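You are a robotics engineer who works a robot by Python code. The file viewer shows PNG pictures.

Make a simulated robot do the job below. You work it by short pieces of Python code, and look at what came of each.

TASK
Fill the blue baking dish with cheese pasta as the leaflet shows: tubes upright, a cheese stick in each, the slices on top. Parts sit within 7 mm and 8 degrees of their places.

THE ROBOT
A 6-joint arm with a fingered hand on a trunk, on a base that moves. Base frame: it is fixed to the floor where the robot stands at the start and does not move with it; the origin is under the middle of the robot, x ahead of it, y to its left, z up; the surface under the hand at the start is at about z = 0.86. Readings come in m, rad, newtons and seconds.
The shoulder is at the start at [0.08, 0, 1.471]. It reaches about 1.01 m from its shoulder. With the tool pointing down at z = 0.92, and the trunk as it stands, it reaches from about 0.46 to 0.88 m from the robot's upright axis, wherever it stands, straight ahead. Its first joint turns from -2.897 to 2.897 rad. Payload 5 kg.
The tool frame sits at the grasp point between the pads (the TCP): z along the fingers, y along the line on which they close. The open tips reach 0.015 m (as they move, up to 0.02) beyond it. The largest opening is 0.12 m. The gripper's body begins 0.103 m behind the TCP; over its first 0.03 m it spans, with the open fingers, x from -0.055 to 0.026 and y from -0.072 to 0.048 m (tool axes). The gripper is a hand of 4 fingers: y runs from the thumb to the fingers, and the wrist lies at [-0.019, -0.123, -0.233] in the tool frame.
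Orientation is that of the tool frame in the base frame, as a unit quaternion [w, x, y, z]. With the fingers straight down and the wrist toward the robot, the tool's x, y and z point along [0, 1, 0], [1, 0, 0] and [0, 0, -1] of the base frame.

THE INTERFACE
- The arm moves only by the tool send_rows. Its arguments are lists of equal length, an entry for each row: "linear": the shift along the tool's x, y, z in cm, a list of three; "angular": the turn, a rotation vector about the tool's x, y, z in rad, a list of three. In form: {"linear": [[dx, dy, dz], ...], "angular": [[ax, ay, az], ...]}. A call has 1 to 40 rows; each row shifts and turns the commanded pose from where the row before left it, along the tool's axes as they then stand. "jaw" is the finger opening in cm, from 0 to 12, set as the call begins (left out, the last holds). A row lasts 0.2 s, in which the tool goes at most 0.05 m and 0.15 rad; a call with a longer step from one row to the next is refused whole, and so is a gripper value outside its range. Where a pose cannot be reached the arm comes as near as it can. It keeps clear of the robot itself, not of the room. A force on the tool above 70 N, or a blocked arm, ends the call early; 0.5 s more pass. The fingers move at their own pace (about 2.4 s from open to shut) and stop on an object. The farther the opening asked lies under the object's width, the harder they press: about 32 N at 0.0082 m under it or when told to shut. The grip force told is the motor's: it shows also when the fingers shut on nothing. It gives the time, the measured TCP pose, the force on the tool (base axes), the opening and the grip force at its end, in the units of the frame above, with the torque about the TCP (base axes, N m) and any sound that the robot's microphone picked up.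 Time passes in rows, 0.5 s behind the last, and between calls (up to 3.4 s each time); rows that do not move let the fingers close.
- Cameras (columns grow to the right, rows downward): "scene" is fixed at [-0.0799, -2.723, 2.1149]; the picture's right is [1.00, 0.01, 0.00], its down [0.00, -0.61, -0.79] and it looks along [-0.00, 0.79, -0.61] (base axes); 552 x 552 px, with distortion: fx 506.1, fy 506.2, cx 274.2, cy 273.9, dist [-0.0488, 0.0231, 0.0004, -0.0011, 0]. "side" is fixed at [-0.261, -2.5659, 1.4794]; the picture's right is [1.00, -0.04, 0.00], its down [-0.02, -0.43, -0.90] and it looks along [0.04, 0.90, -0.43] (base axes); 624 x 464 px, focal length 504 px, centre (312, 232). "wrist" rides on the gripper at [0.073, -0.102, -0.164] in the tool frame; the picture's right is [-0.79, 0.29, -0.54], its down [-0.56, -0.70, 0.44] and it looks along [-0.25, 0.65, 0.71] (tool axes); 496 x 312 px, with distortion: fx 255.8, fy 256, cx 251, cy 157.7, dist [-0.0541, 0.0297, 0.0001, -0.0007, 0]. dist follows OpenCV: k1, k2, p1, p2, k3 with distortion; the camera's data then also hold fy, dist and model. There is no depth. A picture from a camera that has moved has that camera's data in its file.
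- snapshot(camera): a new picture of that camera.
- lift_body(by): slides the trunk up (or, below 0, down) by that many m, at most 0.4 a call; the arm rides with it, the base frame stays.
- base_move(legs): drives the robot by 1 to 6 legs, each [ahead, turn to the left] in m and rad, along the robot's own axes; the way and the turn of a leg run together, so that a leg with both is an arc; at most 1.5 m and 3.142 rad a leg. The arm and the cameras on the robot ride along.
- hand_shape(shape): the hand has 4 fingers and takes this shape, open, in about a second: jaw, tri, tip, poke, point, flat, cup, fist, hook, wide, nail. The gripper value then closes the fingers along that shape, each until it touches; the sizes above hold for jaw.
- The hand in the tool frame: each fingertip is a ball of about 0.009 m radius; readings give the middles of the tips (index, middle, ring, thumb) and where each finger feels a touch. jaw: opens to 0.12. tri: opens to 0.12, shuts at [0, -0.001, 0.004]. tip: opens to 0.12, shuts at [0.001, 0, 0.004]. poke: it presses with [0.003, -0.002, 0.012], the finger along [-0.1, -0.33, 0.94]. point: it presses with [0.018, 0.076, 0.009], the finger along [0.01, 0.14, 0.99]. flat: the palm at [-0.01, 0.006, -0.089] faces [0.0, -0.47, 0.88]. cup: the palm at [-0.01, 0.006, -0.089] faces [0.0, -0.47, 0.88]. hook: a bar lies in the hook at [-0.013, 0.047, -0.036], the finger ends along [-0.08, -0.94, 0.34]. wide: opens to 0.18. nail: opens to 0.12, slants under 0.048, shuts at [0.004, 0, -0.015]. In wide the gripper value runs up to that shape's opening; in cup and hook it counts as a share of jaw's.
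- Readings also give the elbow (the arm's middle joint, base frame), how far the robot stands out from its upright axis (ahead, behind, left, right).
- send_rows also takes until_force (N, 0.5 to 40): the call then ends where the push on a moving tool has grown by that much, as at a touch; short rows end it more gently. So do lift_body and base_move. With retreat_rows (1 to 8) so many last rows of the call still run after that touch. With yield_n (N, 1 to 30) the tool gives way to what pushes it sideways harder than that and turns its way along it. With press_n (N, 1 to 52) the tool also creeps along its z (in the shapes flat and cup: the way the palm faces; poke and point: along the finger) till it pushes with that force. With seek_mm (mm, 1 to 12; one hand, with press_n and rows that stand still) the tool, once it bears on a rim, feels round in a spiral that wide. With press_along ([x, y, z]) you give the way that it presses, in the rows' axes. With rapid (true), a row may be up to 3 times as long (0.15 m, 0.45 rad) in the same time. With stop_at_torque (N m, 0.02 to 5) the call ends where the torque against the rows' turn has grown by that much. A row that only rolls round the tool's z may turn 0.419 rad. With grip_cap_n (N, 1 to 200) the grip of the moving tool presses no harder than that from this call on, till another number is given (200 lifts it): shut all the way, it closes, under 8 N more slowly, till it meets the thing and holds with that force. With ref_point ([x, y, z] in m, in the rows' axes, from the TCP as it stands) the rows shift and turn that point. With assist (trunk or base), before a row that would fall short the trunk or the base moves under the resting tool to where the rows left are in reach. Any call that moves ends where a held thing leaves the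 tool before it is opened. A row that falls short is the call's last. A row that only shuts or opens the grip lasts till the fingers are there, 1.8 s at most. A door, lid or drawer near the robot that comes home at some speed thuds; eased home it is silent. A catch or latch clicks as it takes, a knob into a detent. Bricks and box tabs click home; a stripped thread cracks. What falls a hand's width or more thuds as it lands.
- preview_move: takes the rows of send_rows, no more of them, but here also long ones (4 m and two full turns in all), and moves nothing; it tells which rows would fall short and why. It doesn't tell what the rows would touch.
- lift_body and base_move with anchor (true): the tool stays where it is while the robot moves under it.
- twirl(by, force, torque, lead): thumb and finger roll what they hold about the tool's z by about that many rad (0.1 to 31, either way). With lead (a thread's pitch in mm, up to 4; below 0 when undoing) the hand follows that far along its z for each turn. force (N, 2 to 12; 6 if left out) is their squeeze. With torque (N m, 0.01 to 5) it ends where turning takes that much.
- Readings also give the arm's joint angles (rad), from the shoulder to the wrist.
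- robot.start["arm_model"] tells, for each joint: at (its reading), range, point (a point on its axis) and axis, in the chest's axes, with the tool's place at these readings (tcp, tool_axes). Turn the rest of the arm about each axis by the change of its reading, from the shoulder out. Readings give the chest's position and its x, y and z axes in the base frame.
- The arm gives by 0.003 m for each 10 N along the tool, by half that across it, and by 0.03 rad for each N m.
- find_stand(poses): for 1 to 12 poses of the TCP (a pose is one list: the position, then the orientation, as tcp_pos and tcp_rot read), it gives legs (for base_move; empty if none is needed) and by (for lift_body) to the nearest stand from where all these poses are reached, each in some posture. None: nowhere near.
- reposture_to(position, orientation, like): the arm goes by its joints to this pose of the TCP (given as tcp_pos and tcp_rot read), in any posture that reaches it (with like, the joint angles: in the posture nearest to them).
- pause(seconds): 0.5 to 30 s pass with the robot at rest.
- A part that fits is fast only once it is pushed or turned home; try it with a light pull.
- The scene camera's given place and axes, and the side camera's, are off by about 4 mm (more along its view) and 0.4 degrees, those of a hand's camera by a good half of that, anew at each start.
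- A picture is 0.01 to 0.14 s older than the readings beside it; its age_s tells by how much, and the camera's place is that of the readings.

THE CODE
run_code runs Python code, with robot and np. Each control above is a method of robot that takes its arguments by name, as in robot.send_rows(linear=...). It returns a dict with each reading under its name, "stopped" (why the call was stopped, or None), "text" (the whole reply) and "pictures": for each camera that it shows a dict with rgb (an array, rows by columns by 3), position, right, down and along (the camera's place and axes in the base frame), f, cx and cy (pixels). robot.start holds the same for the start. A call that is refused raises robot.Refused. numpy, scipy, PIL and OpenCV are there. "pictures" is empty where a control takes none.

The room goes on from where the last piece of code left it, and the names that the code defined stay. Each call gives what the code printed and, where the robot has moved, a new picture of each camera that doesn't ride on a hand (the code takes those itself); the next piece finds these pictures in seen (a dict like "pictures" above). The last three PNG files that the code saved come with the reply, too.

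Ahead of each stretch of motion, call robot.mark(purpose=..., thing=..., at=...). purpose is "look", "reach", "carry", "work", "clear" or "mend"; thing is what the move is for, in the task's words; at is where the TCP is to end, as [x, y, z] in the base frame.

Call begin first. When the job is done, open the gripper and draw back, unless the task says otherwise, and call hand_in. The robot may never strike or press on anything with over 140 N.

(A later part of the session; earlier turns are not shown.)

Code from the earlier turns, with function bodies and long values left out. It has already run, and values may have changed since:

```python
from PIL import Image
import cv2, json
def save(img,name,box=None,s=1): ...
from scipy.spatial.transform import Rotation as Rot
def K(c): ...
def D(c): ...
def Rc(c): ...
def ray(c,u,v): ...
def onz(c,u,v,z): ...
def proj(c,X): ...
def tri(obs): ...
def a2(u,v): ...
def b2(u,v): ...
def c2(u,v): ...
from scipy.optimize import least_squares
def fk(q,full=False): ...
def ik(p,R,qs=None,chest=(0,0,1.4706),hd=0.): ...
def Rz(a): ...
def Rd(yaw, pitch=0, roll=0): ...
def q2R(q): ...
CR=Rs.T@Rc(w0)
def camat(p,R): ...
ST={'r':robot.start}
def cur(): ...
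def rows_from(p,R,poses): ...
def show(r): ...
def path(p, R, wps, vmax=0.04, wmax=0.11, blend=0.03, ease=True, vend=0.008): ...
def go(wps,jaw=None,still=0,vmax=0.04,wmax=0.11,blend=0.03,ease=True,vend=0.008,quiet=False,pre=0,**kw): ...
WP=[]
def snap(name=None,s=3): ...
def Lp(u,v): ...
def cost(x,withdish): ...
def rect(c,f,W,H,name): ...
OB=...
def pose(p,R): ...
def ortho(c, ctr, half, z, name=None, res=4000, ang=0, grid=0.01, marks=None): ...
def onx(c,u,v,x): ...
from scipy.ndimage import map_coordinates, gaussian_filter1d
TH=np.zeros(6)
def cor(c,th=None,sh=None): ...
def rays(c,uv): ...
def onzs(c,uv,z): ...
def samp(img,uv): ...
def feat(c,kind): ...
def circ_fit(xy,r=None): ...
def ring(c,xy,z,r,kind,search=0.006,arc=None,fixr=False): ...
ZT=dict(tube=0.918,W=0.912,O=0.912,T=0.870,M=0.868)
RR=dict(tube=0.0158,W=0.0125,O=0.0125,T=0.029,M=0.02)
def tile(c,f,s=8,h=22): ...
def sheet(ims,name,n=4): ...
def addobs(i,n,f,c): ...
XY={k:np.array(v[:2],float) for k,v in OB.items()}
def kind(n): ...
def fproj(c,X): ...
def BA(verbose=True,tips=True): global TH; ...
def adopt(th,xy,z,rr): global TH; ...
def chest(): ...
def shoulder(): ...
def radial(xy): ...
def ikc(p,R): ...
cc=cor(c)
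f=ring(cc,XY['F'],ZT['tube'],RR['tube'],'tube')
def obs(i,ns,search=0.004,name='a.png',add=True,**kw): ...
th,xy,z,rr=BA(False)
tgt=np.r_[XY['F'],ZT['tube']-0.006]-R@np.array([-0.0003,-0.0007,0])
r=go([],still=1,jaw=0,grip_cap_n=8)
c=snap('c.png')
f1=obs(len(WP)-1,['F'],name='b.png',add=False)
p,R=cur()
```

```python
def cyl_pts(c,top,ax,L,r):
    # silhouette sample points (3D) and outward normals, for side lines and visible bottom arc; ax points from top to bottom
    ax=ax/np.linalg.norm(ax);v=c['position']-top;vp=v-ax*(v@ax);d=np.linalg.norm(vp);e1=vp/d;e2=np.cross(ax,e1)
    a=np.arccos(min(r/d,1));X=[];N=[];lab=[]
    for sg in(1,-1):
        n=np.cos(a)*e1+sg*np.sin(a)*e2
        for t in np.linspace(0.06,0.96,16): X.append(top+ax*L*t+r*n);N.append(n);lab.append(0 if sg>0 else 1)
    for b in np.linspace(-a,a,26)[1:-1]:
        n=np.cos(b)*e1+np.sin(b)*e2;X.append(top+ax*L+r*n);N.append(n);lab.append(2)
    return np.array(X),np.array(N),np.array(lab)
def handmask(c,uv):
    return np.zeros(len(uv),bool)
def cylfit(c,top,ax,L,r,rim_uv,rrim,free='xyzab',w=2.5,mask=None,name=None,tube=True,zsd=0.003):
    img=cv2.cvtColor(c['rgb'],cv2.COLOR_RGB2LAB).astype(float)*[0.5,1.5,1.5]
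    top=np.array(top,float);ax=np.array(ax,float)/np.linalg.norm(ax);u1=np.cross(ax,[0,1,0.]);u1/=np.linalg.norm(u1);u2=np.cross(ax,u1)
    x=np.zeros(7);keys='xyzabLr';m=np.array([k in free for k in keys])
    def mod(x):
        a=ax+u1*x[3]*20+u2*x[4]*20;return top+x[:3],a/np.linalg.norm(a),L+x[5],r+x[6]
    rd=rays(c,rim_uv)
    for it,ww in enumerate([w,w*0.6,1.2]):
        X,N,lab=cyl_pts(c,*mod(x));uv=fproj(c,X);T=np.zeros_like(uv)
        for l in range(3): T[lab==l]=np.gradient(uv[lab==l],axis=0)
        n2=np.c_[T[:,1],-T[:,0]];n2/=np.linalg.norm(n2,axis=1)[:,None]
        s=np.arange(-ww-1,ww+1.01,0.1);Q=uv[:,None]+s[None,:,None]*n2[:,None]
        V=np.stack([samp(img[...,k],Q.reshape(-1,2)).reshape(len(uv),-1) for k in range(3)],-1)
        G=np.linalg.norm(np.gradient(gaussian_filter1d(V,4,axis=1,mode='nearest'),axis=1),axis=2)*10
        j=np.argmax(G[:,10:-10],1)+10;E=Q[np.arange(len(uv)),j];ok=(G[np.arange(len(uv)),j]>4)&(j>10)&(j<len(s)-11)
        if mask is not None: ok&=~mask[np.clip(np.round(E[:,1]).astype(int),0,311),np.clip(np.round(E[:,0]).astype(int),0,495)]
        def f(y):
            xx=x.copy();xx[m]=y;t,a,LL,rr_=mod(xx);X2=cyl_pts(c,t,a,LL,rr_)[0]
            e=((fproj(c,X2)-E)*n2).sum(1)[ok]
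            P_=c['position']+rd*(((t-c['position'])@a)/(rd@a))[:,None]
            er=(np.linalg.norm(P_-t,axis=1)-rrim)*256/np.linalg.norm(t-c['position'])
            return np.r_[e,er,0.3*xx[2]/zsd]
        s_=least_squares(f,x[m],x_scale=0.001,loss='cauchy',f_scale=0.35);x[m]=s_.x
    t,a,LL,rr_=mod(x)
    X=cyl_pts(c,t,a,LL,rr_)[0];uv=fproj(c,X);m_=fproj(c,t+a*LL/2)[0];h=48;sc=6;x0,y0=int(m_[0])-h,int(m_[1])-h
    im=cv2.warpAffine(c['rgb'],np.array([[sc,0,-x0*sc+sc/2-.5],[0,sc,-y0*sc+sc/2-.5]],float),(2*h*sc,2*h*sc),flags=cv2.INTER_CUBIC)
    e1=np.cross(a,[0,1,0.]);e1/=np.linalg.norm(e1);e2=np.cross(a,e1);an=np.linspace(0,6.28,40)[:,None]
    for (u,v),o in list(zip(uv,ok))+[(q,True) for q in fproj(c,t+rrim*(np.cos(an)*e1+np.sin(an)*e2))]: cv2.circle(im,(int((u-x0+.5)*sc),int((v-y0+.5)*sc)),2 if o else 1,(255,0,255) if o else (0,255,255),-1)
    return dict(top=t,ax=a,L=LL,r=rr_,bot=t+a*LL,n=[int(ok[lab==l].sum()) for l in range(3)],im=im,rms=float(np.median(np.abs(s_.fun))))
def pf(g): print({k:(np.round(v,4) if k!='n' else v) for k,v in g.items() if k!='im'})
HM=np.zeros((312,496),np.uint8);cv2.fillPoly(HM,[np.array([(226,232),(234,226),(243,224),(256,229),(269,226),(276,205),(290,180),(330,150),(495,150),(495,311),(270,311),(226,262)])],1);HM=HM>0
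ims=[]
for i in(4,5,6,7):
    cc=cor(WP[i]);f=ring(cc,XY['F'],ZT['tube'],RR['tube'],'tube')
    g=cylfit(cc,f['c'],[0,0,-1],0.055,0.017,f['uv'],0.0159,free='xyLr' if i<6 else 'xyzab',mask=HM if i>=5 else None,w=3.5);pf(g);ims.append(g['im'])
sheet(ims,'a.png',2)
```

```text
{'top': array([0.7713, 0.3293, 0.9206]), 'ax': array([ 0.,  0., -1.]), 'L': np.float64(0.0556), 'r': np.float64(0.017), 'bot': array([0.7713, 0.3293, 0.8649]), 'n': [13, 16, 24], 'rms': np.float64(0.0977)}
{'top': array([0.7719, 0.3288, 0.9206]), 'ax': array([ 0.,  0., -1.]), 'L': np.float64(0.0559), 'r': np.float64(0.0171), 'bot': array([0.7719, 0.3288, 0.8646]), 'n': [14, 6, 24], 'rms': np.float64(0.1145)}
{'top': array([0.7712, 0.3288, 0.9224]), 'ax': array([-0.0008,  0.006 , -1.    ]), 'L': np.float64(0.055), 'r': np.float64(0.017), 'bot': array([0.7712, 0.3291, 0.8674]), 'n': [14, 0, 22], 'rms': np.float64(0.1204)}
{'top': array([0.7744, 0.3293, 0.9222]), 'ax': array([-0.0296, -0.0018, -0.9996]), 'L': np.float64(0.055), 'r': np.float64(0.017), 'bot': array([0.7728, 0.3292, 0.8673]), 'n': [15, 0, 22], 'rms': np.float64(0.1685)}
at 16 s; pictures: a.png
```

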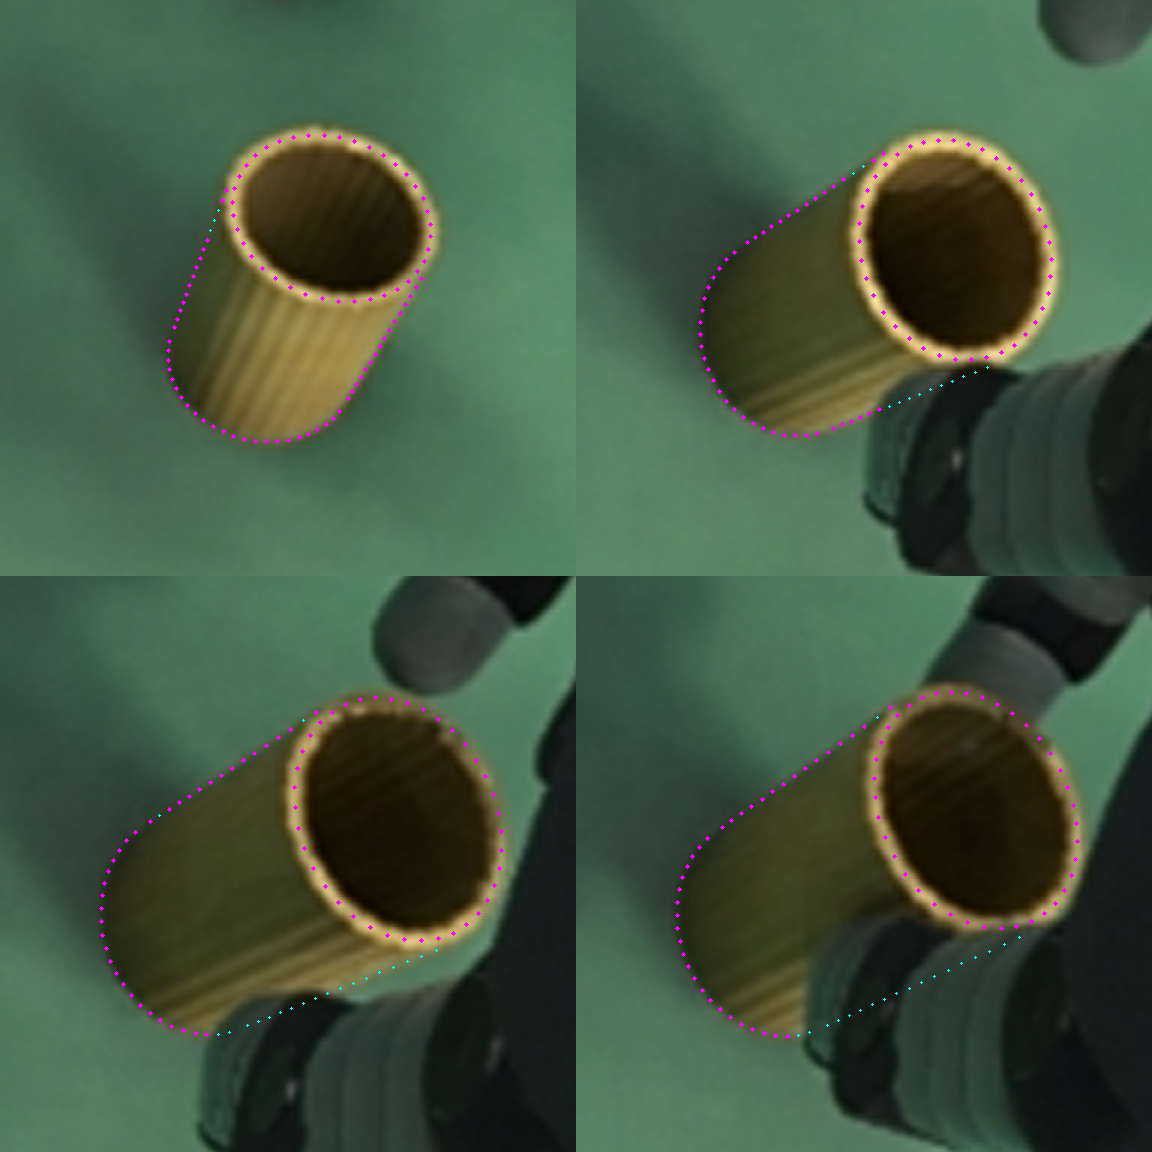

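```python
RR['dtube']=RR['tube']=0.0159
DC=np.array([0.628,-0.203]);DY=25.2
def slot(row,col,da=0,db=0):
    # row 0 back, 1 front; col 0 left .. 3 right
    return DC+Rz(DY)[:2,:2]@np.array([(0.018 if row==0 else -0.018)+da,0.054-0.036*col+db])
p,R=cur();s=slot(0,3);R1=Rd(-5)
robot.mark(purpose='carry',thing='pasta tube',at=[*s,0.915])
r=go([((p[0],p[1],0.995),R),((*s,0.995),R1),((*s,0.965),R1)],still=1,blend=0.035)
print(r['fingertips'],r.get('touch'))
c=snap('c.png')
_=ortho(cor(c),DC,(0.07,0.12),0.895,'a.png',ang=DY,res=5000)
```

```text
{'t': 20.9, 'stopped': None, 'tcp_pos': [0.6697, -0.2445, 0.9691], 'tcp_rot': [0.0, 0.735, 0.678, -0.001], 'ft_force': [0.5, -0.7, -0.2], 'finger_gap': 0.0312, 'grip_force': 8.1}
 err mm [ 2.4 -0.3  4.1] deg [-0.08  0.08  0.38] rows 22
[[0.0013, 0.0239, 0.0041], [-0.0114, -0.0026, -0.0691], [-0.0329, -0.0041, -0.0768], [-0.0001, -0.0231, 0.0019]] [[0.0011, 0.0179, 0.0039], None, None, [-0.0005, -0.0148, 0.0022]]
wrist pic 8
at 21 s; pictures: scene, side, c.png, a.png
```

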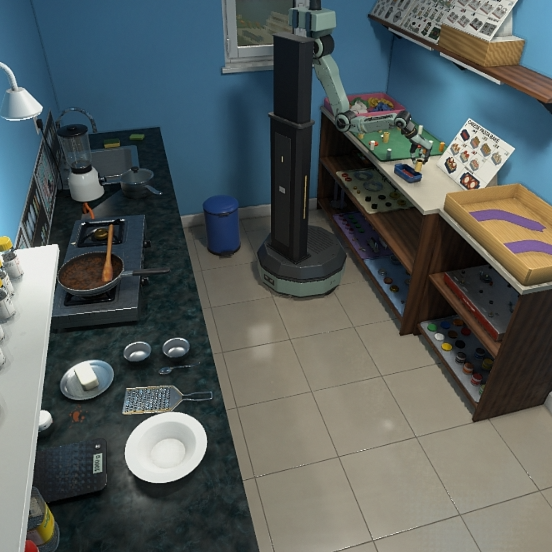

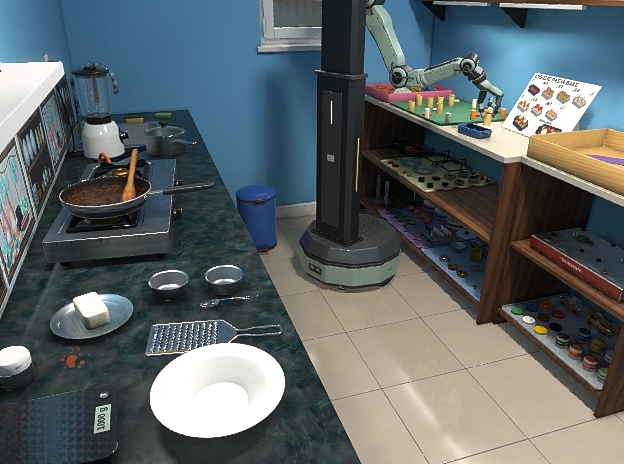

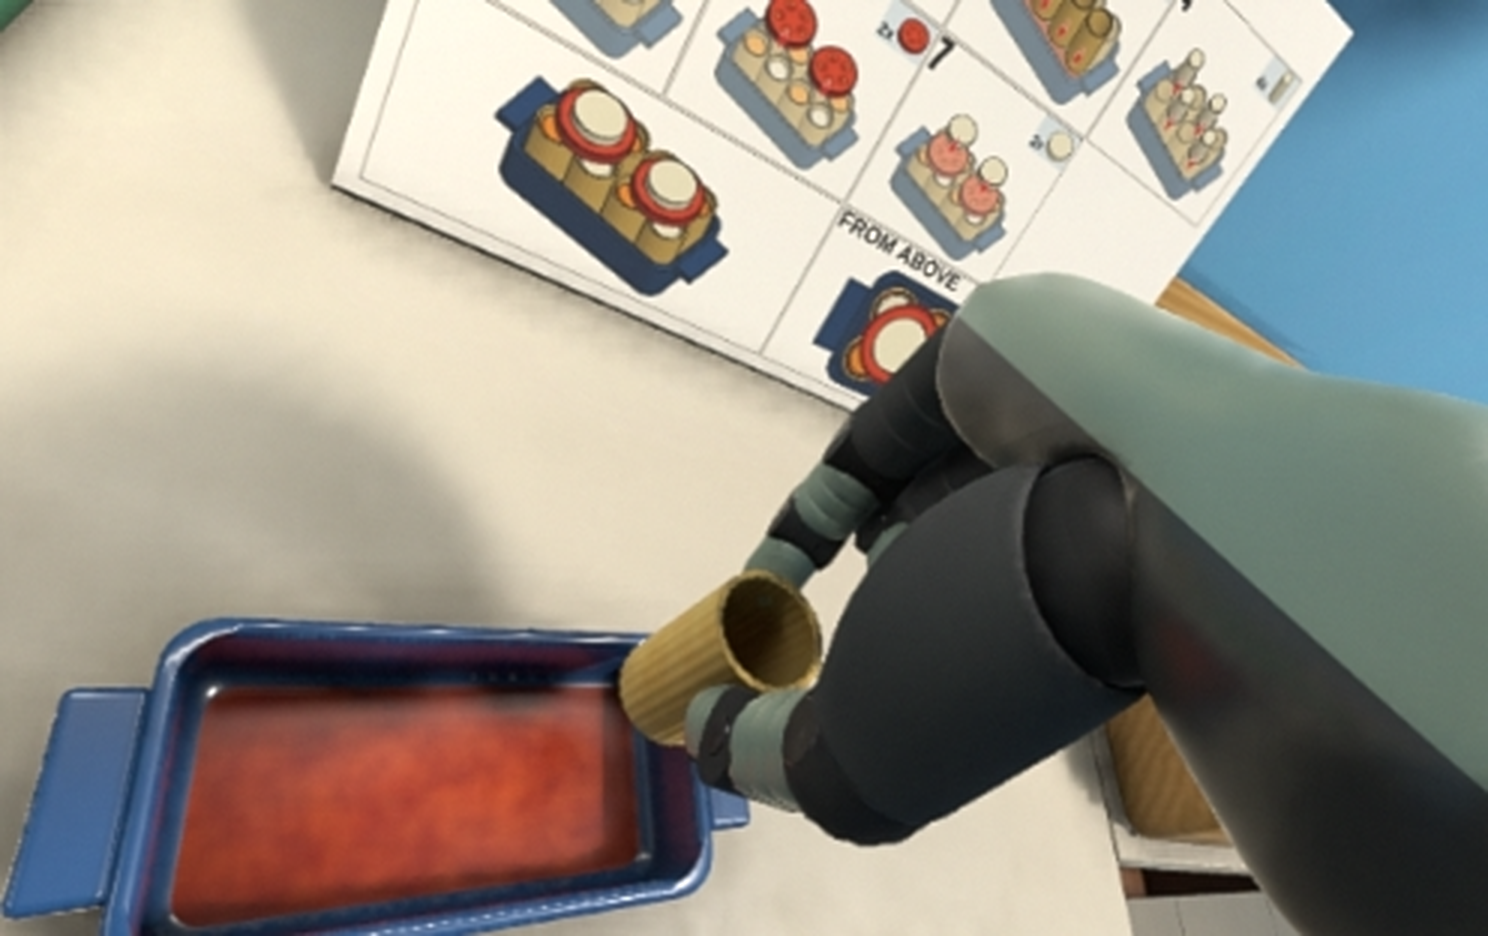

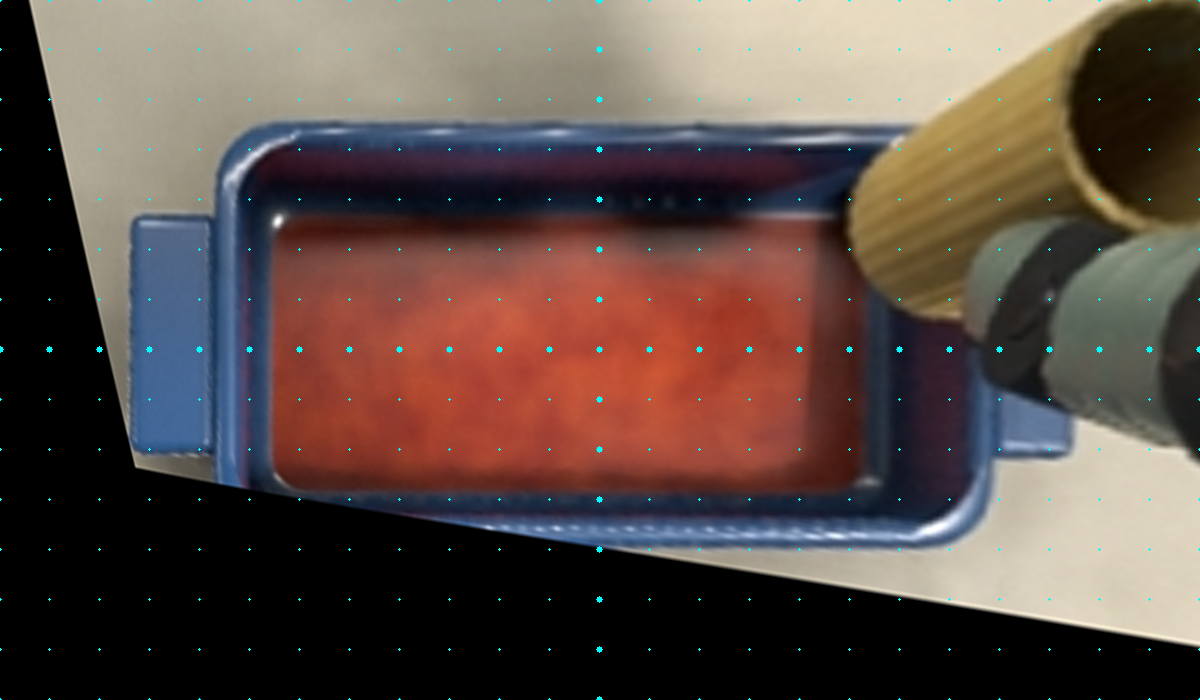

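```python
def skew(v): return np.array([[0,-v[2],v[1]],[v[2],0,-v[0]],[-v[1],v[0],0]])
KF={}
def kf_reset(p,R,sp=0.001,sr=0.005): KF.update(p=p.copy(),R=R.copy(),P=np.diag([sp**2]*3+[sr**2]*3))
def kf_pred(d,dR,qp=0.0001,qr=0.0001):
    w=KF['R']@d;F=np.eye(6);F[:3,3:]=-skew(w);KF['p']=KF['p']+w;KF['R']=KF['R']@dR;KF['P']=F@KF['P']@F.T+np.diag([qp**2]*3+[qr**2]*3)
def kf_upd(p,R,sp=0.0006,sr=0.0045):
    y=np.r_[p-KF['p'],Rot.from_matrix(R@KF['R'].T).as_rotvec()];Kk=KF['P']@np.linalg.inv(KF['P']+np.diag([sp**2]*3+[sr**2]*3));x=Kk@y
    KF['p']=KF['p']+x[:3];KF['R']=Rot.from_rotvec(x[3:]).as_matrix()@KF['R'];KF['P']=(np.eye(6)-Kk)@KF['P'];return y
kf_reset(*WP[4]['tcp'],0.0006,0.0045)
for a,t,b in [(4,(np.array([0.7714,0.3292,0.945]),Rd(12)),5),(5,(tgt,Rd(12)),6),(7,(np.r_[s,0.965],Rd(-5)),8)]:
    pa,Ra=WP[a]['tcp'];kf_pred(Ra.T@(t[0]-pa),Ra.T@t[1]);y=kf_upd(*WP[b]['tcp']);print(y[:3]*1000,np.degrees(y[3:]))
print(KF['p']-cur()[0],np.degrees(Rot.from_matrix(KF['R']@Rd(-5).T).as_rotvec()),np.sqrt(np.diag(KF['P'])))
def go(wps,jaw=None,still=0,vmax=0.04,wmax=0.11,blend=0.03,ease=True,vend=0.008,quiet=False,pre=0,poses=None,**kw):
    p,R=KF['p'].copy(),KF['R'].copy()
    if poses is None: poses=path(p,R,wps,vmax,wmax,blend,ease,vend) if wps else []
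    poses=[(p,R)]*pre+list(poses)
    poses=poses+[poses[-1] if poses else (p,R)]*still
    assert len(poses)<=40,len(poses)
    L,A=rows_from(p,R,poses)
    if jaw is not None: kw['jaw']=jaw
    r=robot.send_rows(linear=L,angular=A,**kw);ST['r']=r
    pm,Rm=cur()
    if r['stopped']:
        kf_pred(R.T@(pm-p),R.T@poses[-1][1],0.003,0.003);kf_upd(pm,Rm)
    else:
        kf_pred(R.T@(poses[-1][0]-p),R.T@poses[-1][1])
        if np.linalg.norm(poses[-1][0]-p)>0.002: kf_upd(pm,Rm)
    if not quiet:
        print('t',r['t'],'stop',r['stopped'],'tcp',r['tcp_pos'],'F',r.get('mean force',r['ft_force']),'gap',r['finger_gap'],'grip',r['grip_force'],'| err mm',np.round(1000*(pm-poses[-1][0]),1),'deg',np.round(np.degrees(Rot.from_matrix(Rm@poses[-1][1].T).as_rotvec()),2),'rows',len(L))
    return r
ims=[ortho(cor(WP[i]),DC,(0.055,0.11),0.895,None,ang=DY,res=5000) for i in(8,3)]
Image.fromarray(np.vstack(ims)).save('a.png')
ims=[ortho(cor(WP[i]),DC,(0.055,0.11),0.866,None,ang=DY,res=5000) for i in(8,3)]
Image.fromarray(np.vstack(ims)).save('b.png')
```

```text
[ 0.5  1.3 -0.7] [0.0721 0.0891 0.1792]
[ 0.7386  0.5723 -1.1143] [ 0.2557 -0.2498 -0.2616]
[0.8481 0.0707 1.0878] [ 0.1285 -0.0741  0.2101]
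[-0.0001 -0.0001 -0.0003] [-0.2818  0.1583  0.2459] [0.0005 0.0003 0.0005 0.0012 0.0022 0.0011]
at 21 s; pictures: a.png, b.png
```

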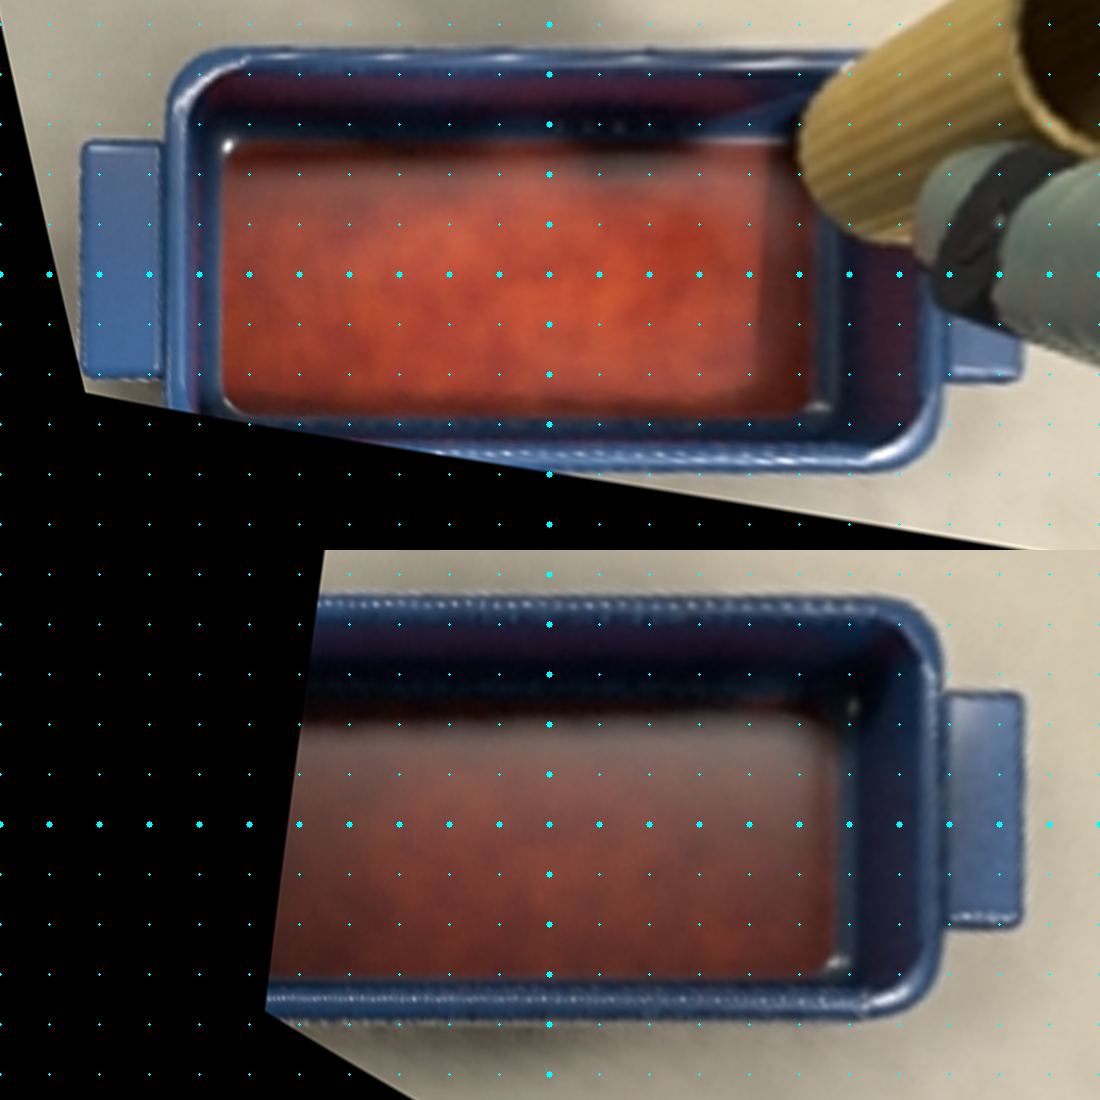

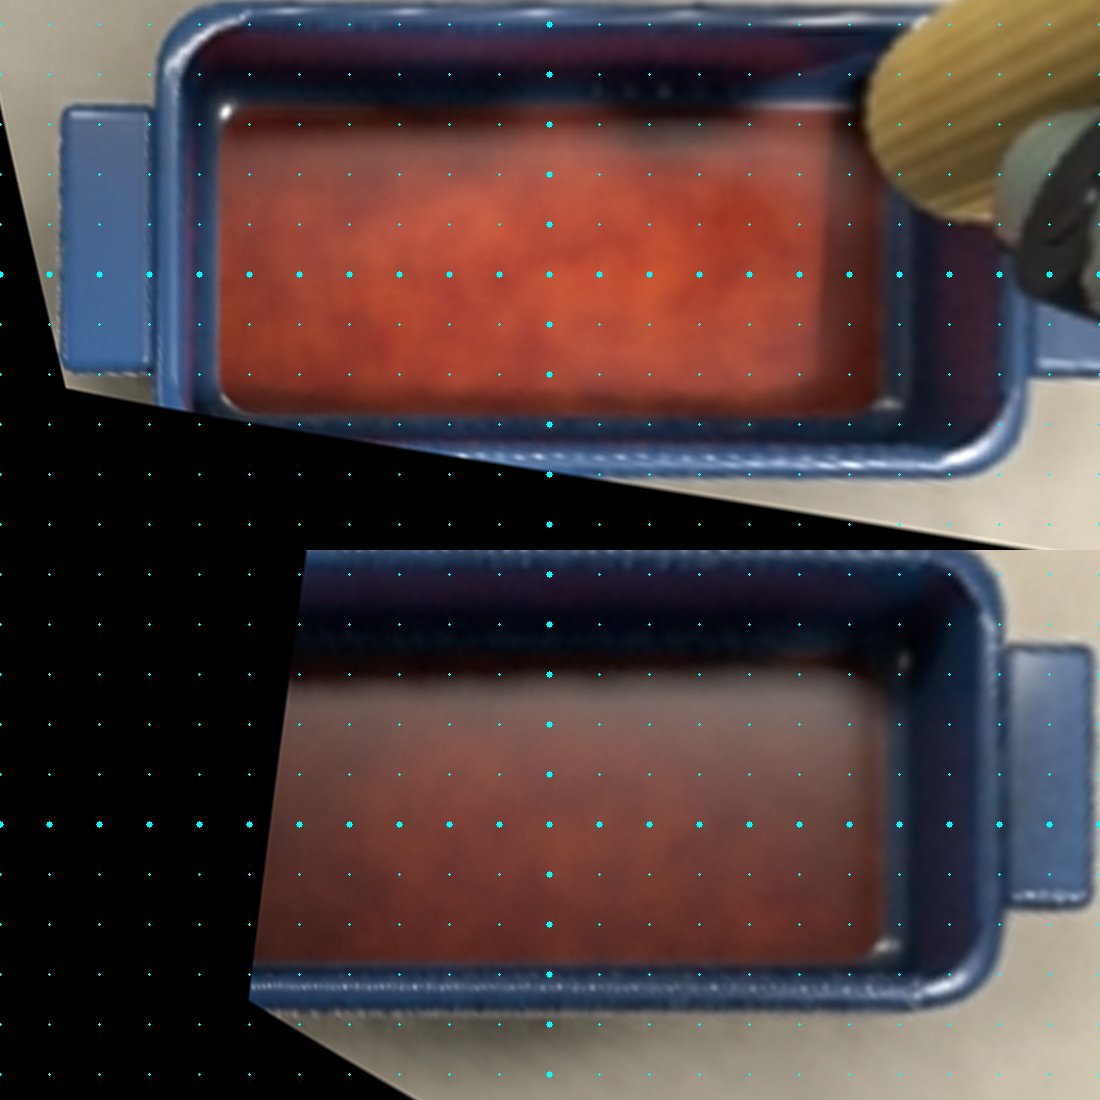

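```python
DC=np.array([0.6311,-0.2024]);DY=25.0
def cyl_pts2(c,top,ax,L,r,rin):
    X,N,lab=cyl_pts(c,top,ax,L,r)
    ax=ax/np.linalg.norm(ax);v=c['position']-top;vp=v-ax*(v@ax);d=np.linalg.norm(vp);e1=vp/d;e2=np.cross(ax,e1);a=np.arccos(min(r/d,1))
    b=np.linspace(a,2*np.pi-a,26)[1:-1,None];X3=top+r*(np.cos(b)*e1+np.sin(b)*e2)
    b=np.linspace(0,2*np.pi,41)[:-1,None] if rin else np.linspace(-a,a,22)[1:-1,None];X4=top+(rin or r)*(np.cos(b)*e1+np.sin(b)*e2)
    return np.r_[X,X3,X4],np.r_[lab,[3]*len(X3),[4]*len(X4)]
def cylfit2(c,top,ax,L,r,rin,free='xyzab',ws=(2.0,1.2,0.9),mask=None,zsd=0.001,use=(0,1,2,3,4),asd=0.1,h=48,sc=6):
    img=cv2.cvtColor(c['rgb'],cv2.COLOR_RGB2LAB).astype(float)*[0.5,1.5,1.5]
    top=np.array(top,float);ax=np.array(ax,float)/np.linalg.norm(ax);u1=np.cross(ax,[0,1,0.]);u1/=np.linalg.norm(u1);u2=np.cross(ax,u1)
    x=np.zeros(8);m=np.array([k in free for k in 'xyzabLri'])
    def mod(x):
        a=ax+u1*x[3]*20+u2*x[4]*20;return top+x[:3],a/np.linalg.norm(a),L+x[5],r+x[6],(rin+x[7] if rin else 0)
    for ww in ws:
        X,lab=cyl_pts2(c,*mod(x));uv=fproj(c,X);T=np.zeros_like(uv)
        for l in range(5): T[lab==l]=np.gradient(uv[lab==l],axis=0)
        n2=np.c_[T[:,1],-T[:,0]];n2/=np.linalg.norm(n2,axis=1)[:,None]
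        s=np.arange(-ww-1,ww+1.01,0.1);Q=uv[:,None]+s[None,:,None]*n2[:,None]
        V=np.stack([samp(img[...,k],Q.reshape(-1,2)).reshape(len(uv),-1) for k in range(3)],-1)
        dV=np.gradient(gaussian_filter1d(V,3,axis=1,mode='nearest'),axis=1)*10;G=np.linalg.norm(dV,axis=2)
        if rin:
            sg=np.sign(((uv-fproj(c,mod(x)[0]))*n2).sum(1));G[lab==4]=(dV[...,0]*sg[:,None])[lab==4]
        j=np.argmax(G[:,10:-10],1)+10;E=Q[np.arange(len(uv)),j];ok=(G[np.arange(len(uv)),j]>4)&(j>10)&(j<len(s)-11)&np.isin(lab,use)
        if mask is not None: ok&=~mask[np.clip(np.round(E[:,1]).astype(int),0,311),np.clip(np.round(E[:,0]).astype(int),0,495)]
        def f(y):
            xx=x.copy();xx[m]=y
            return np.r_[((fproj(c,cyl_pts2(c,*mod(xx))[0])-E)*n2).sum(1)[ok]]
        def g(y):
            xx=x.copy();xx[m]=y;e=f(y);e=np.sign(e)*0.35*np.sqrt(np.log1p((e/0.35)**2));return np.r_[e,0.8*xx[2]/zsd,0.8*xx[3:5]*20/asd]
        s_=least_squares(g,x[m],x_scale=0.001);x[m]=s_.x
    t,a,LL,rr_,ri=mod(x)
    uv=fproj(c,cyl_pts2(c,*mod(x))[0]);m_=fproj(c,t+a*LL/2)[0];x0,y0=int(m_[0])-h,int(m_[1])-h
    im=cv2.warpAffine(c['rgb'],np.array([[sc,0,-x0*sc+sc/2-.5],[0,sc,-y0*sc+sc/2-.5]],float),(2*h*sc,2*h*sc),flags=cv2.INTER_CUBIC)
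    for (u,v),o in zip(uv,ok): cv2.circle(im,(int((u-x0+.5)*sc),int((v-y0+.5)*sc)),2 if o else 1,(255,0,255) if o else (0,255,255),-1)
    return dict(top=t,ax=a,L=LL,r=rr_,ri=ri,bot=t+a*LL,n=[int(ok[lab==l].sum()) for l in range(5)],im=im,rms=float(np.median(np.abs(f(s_.x)))))
ims=[]
for i in(4,5):
    g=cylfit2(cor(WP[i]),np.r_[XY['F'],0.9206],[0,0,-1],0.056,0.017,0.0147,free='xyLri',mask=HM if i>4 else None);pf(g);ims.append(g['im'])
for i in(7,8):
    p,R=WP[i]['tcp'];g=cylfit2(cor(WP[i]),p+R@[-0.001,0.003,-0.007],R@[0,-0.03,1],0.056,0.017,0.0146,mask=HM);pf(g);ims.append(g['im']);print(' tool',R.T@(g['top']-p),R.T@(g['bot']-p),R.T@g['ax'])
sheet(ims,'a.png',2)
```

```text
{'top': array([0.7711, 0.3294, 0.9206]), 'ax': array([ 0.,  0., -1.]), 'L': np.float64(0.0551), 'r': np.float64(0.0171), 'ri': np.float64(0.0145), 'bot': array([0.7711, 0.3294, 0.8655]), 'n': [11, 16, 24, 24, 40], 'rms': np.float64(0.1049)}
{'top': array([0.7717, 0.329 , 0.9206]), 'ax': array([ 0.,  0., -1.]), 'L': np.float64(0.0552), 'r': np.float64(0.0171), 'ri': np.float64(0.0144), 'bot': array([0.7717, 0.329 , 0.8654]), 'n': [14, 6, 24, 16, 25], 'rms': np.float64(0.1266)}
{'top': array([0.7751, 0.329 , 0.921 ]), 'ax': array([-0.0216, -0.0029, -0.9998]), 'L': np.float64(0.056), 'r': np.float64(0.017), 'ri': np.float64(0.0146), 'bot': array([0.7739, 0.3289, 0.865 ]), 'n': [15, 0, 22, 14, 30], 'rms': np.float64(0.1873)}
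 tool [-0.0008  0.0025 -0.0071] [-0.0008  0.001   0.0489] [-0.0007 -0.0277  0.9996]
{'top': array([ 0.6708, -0.2447,  0.9758]), 'ax': array([-0.0352, -0.0014, -0.9994]), 'L': np.float64(0.056), 'r': np.float64(0.017), 'ri': np.float64(0.0146), 'bot': array([ 0.6688, -0.2447,  0.9198]), 'n': [15, 0, 22, 15, 34], 'rms': np.float64(0.123)}
 tool [-0.0001  0.0011 -0.0067] [-0.0002 -0.0008  0.0493] [-0.0028 -0.0336  0.9994]
at 21 s; pictures: a.png
```

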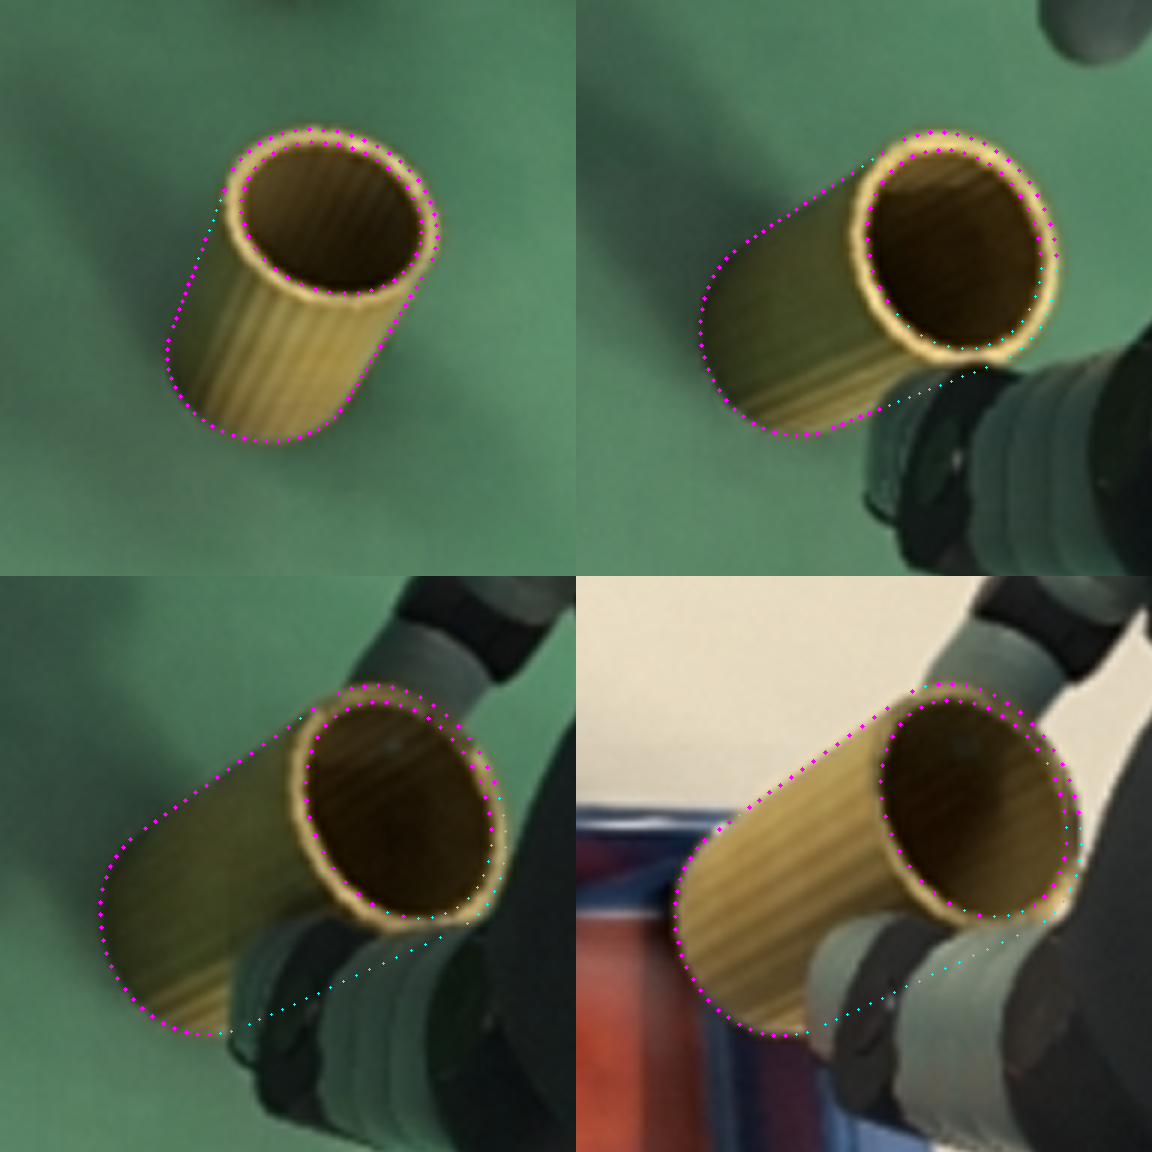

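```python
for i,c in enumerate(WP):
    p,R=c['tcp'];print(i,1000*R.T@(c['position']-p),np.degrees(Rot.from_matrix(R.T@Rc(c)@CR.T).as_rotvec()))
c=robot.snapshot(camera='wrist')['pictures']['wrist'];print(c['position'],WP[8]['position'],c['along'],WP[8]['along'])
print(WP[6]['position'],WP[7]['position'],WP[6]['along'],WP[7]['along'])
```

```text
0 [  73.5 -102.  -164.5] [0. 0. 0.]
1 [  73.0933 -101.7297 -164.188 ] [ 0.0102  0.1038 -0.0003]
2 [  74.2574 -100.6414 -163.7752] [ 0.0176 -0.006   0.1193]
3 [  73.7209 -102.3325 -165.1824] [-0.1091 -0.0003 -0.1011]
4 [  74.1701 -102.3765 -164.3079] [-0.0522  0.0043 -0.0148]
5 [  73.0289 -101.3307 -164.9593] [0.0503 0.0621 0.0043]
6 [  72.4644 -101.5151 -165.2412] [-0.0652  0.0326 -0.1713]
7 [  72.5823 -101.5935 -165.1414] [-0.0901  0.0213 -0.1606]
8 [  73.2528 -102.5754 -164.3689] [-0.0607  0.0356  0.0504]
[ 0.5736 -0.163   1.1335] [ 0.5736 -0.163   1.1335] [ 0.6297 -0.305  -0.7145] [ 0.6297 -0.305  -0.7145]
[0.6577 0.3794 1.0786] [0.6575 0.3794 1.0786] [ 0.6949 -0.1106 -0.7105] [ 0.6952 -0.1108 -0.7102]
at 21 s; pictures: none, as the robot has not moved
```

```python
CPm=np.mean([c['tcp'][1].T@(c['position']-c['tcp'][0]) for i,c in enumerate(WP) if i!=7],0)
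CRm=Rot.from_matrix([c['tcp'][1].T@Rc(c) for i,c in enumerate(WP) if i!=7]).mean().as_matrix();print(CPm)
def ctcp(c):
    R=Rot.from_matrix(Rc(c)@CRm.T).as_matrix();return c['position']-R@CPm,R
def cur(): return ST['pose'] if ST.get('pose_t')==ST['r']['t'] else _newpose()
def _newpose():
    c=robot.snapshot(camera='wrist')['pictures']['wrist'];ST['pose']=ctcp(c);ST['pose_t']=ST['r']['t'];return ST['pose']
for c in WP: c['tcp']=ctcp(c)
kf_reset(*WP[4]['tcp'],0.0006,0.0045)
def held(i,top0,ax0,L=0.0555,r=0.0171,rin=0.0145,mask=None,**kw):
    p,R=WP[i]['tcp'];g=cylfit2(cor(WP[i]),p+R@np.array(top0),R@np.array(ax0),L,r,rin,mask=HM if mask is None else mask,**kw)
    g['tt']=R.T@(g['top']-p);g['tb']=R.T@(g['bot']-p);g['ta']=R.T@g['ax']
    print(' held: top',np.round(g['tt']*1000,1),'bot',np.round(g['tb']*1000,1),'tilt',np.round(np.degrees(g['ta'][:2]),1),'world bot',g['bot'],g['n'],round(g['rms'],2));return g
g=held(7,[-0.0005,0.002,-0.007],[0,-0.03,1]);g=held(8,[-0.0005,0.002,-0.007],[0,-0.03,1])
# restore the tracked commanded pose
KF.update(p=np.array([0.6696,-0.2446,0.9688]),R=Rot.from_rotvec(np.radians([-0.2818,0.1583,0.2459])).as_matrix()@Rd(-5),P=np.diag(np.array([0.0006,0.0006,0.0006,0.0012,0.0022,0.0011])**2));print(kf_upd(*cur()))
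def upright(g,yaw):
    R=Rd(yaw);a=R@g['ta'];v=np.cross(a,[0,0,-1.]);return Rot.from_rotvec(v/np.linalg.norm(v)*np.arcsin(np.linalg.norm(v))).as_matrix()@R
def tcp_for(g,R,xy,zb): return np.r_[xy,zb]-R@g['tb']
def line(p0,p1,R,step):
    n=int(np.ceil(np.linalg.norm(p1-p0)/step));return [(p0+(p1-p0)*(k+1)/n,R) for k in range(n)]
s=slot(0,3,0.0007,-0.0004);R1=upright(g,-5)
r=go([(tcp_for(g,R1,s,0.905),R1),(tcp_for(g,R1,s,0.875),R1)],vmax=0.012,vend=0.004,blend=0.006,until_force=4) if False else go([(tcp_for(g,R1,s,0.905),R1),(tcp_for(g,R1,s,0.875),R1)],vmax=0.012,vend=0.004,blend=0.006)
c=snap('c.png');g2=held(len(WP)-1,g['tt'],g['ta']);print(g2['bot'][:2]-s);sheet([g2['im']],'a.png',1)
```

```text
[ 0.0734 -0.1018 -0.1646]
 held: top [ 0.   1.5 -6.9] bot [-0.1  0.  48.5] tilt [-0.1 -1.6] world bot [0.7735 0.3289 0.8661] [15, 0, 22, 15, 30] 0.17
 held: top [ 0.2  1.8 -6.8] bot [ 0.1 -0.2 48.7] tilt [-0.1 -2. ] world bot [ 0.6687 -0.2447  0.9203] [15, 0, 22, 15, 34] 0.18
[-0.0007 -0.0001  0.0002  0.0036 -0.0019  0.0012]
t 22.3 stop None tcp [0.6707, -0.2433, 0.9261] F [-1.4, 1.9, 3.5] gap 0.0305 grip 8.1 | err mm [ 1.  -0.3  3. ] deg [-0.07 -0.31  0.  ] rows 5
wrist pic 9
 held: top [ 0.2  1.7 -6.8] bot [-0.9 -1.8 48.5] tilt [-1.1 -3.6] world bot [ 0.6707 -0.2449  0.878 ] [2, 0, 2, 4, 5] 0.16
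[-0.0004 -0.0011]
at 22 s; pictures: scene, side, c.png, a.png
```

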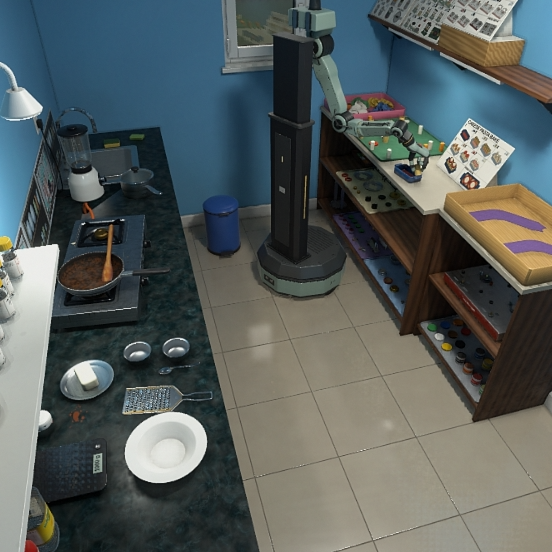

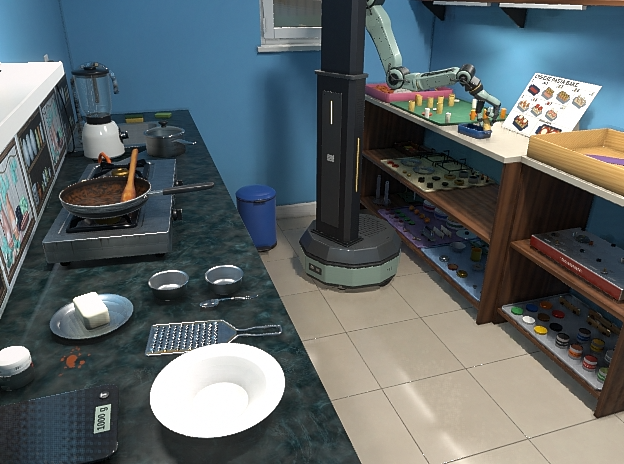

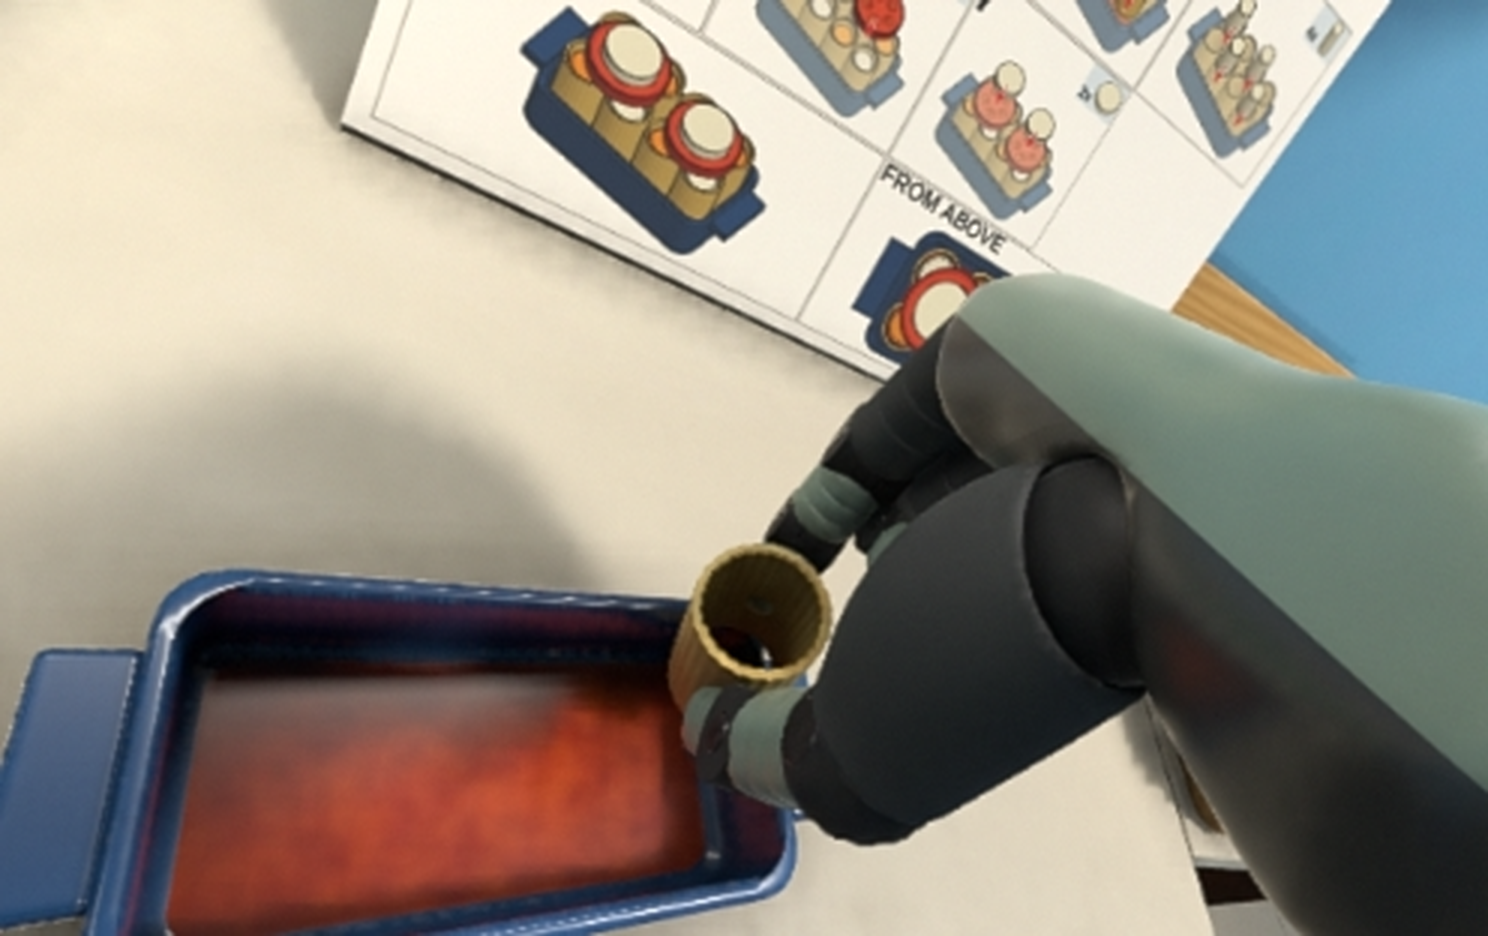

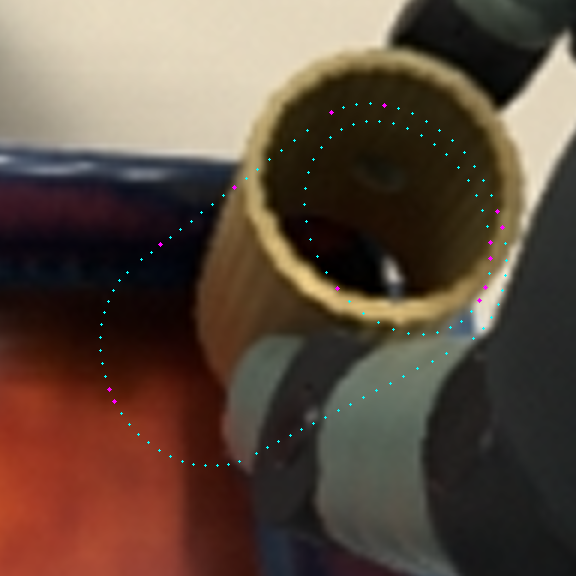

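```python
print(ST['r']['fingertips'],ST['r'].get('touch'),ST['r']['wrist_torque'])
i=9;p,R=WP[i]['tcp'];cc=cor(WP[i])
best=[]
for tx in(-0.25,-0.35,-0.45):
    a=np.array([tx,-0.03,1]);a/=np.linalg.norm(a)
    d=ray(cc,*c2(762,612));top=cc['position']+d*0.187
    g=held(i,R.T@(top-p),a,ws=(4,3,2,1.2,0.9),zsd=0.01,asd=0.5);best.append(g)
sheet([g['im'] for g in best],'a.png',3)
ims=[ortho(cor(WP[i]),DC,(0.055,0.11),0.895,None,ang=DY,res=4000) for i in(8,9,1)]
Image.fromarray(np.vstack(ims)).save('b.png')
save(seen['side']['rgb'],'c.png',(450,90,510,145),16)
```

```text
[[0.0014, 0.0217, 0.0038], [-0.0114, -0.0026, -0.0691], [-0.0329, -0.0041, -0.0768], [0.0011, -0.0222, 0.0023]] [[0.001, 0.0168, 0.0045], None, None, [0.0009, -0.0169, 0.002]] [0.02, -0.04, 0.03]
 held: top [ 11.1  -4.  -21.9] bot [-7.3  4.3 29.8] tilt [-19.    8.6] world bot [ 0.6754 -0.2518  0.897 ] [15, 5, 8, 19, 40] 0.19
 held: top [ 11.1  -4.1 -22. ] bot [-7.3  4.4 29.7] tilt [-19.    8.7] world bot [ 0.6755 -0.2518  0.8971] [16, 5, 8, 19, 40] 0.2
 held: top [ 11.1  -4.1 -22. ] bot [-7.2  4.3 29.7] tilt [-19.    8.7] world bot [ 0.6754 -0.2517  0.8971] [16, 5, 8, 19, 40] 0.2
at 22 s; pictures: a.png, b.png, c.png
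```

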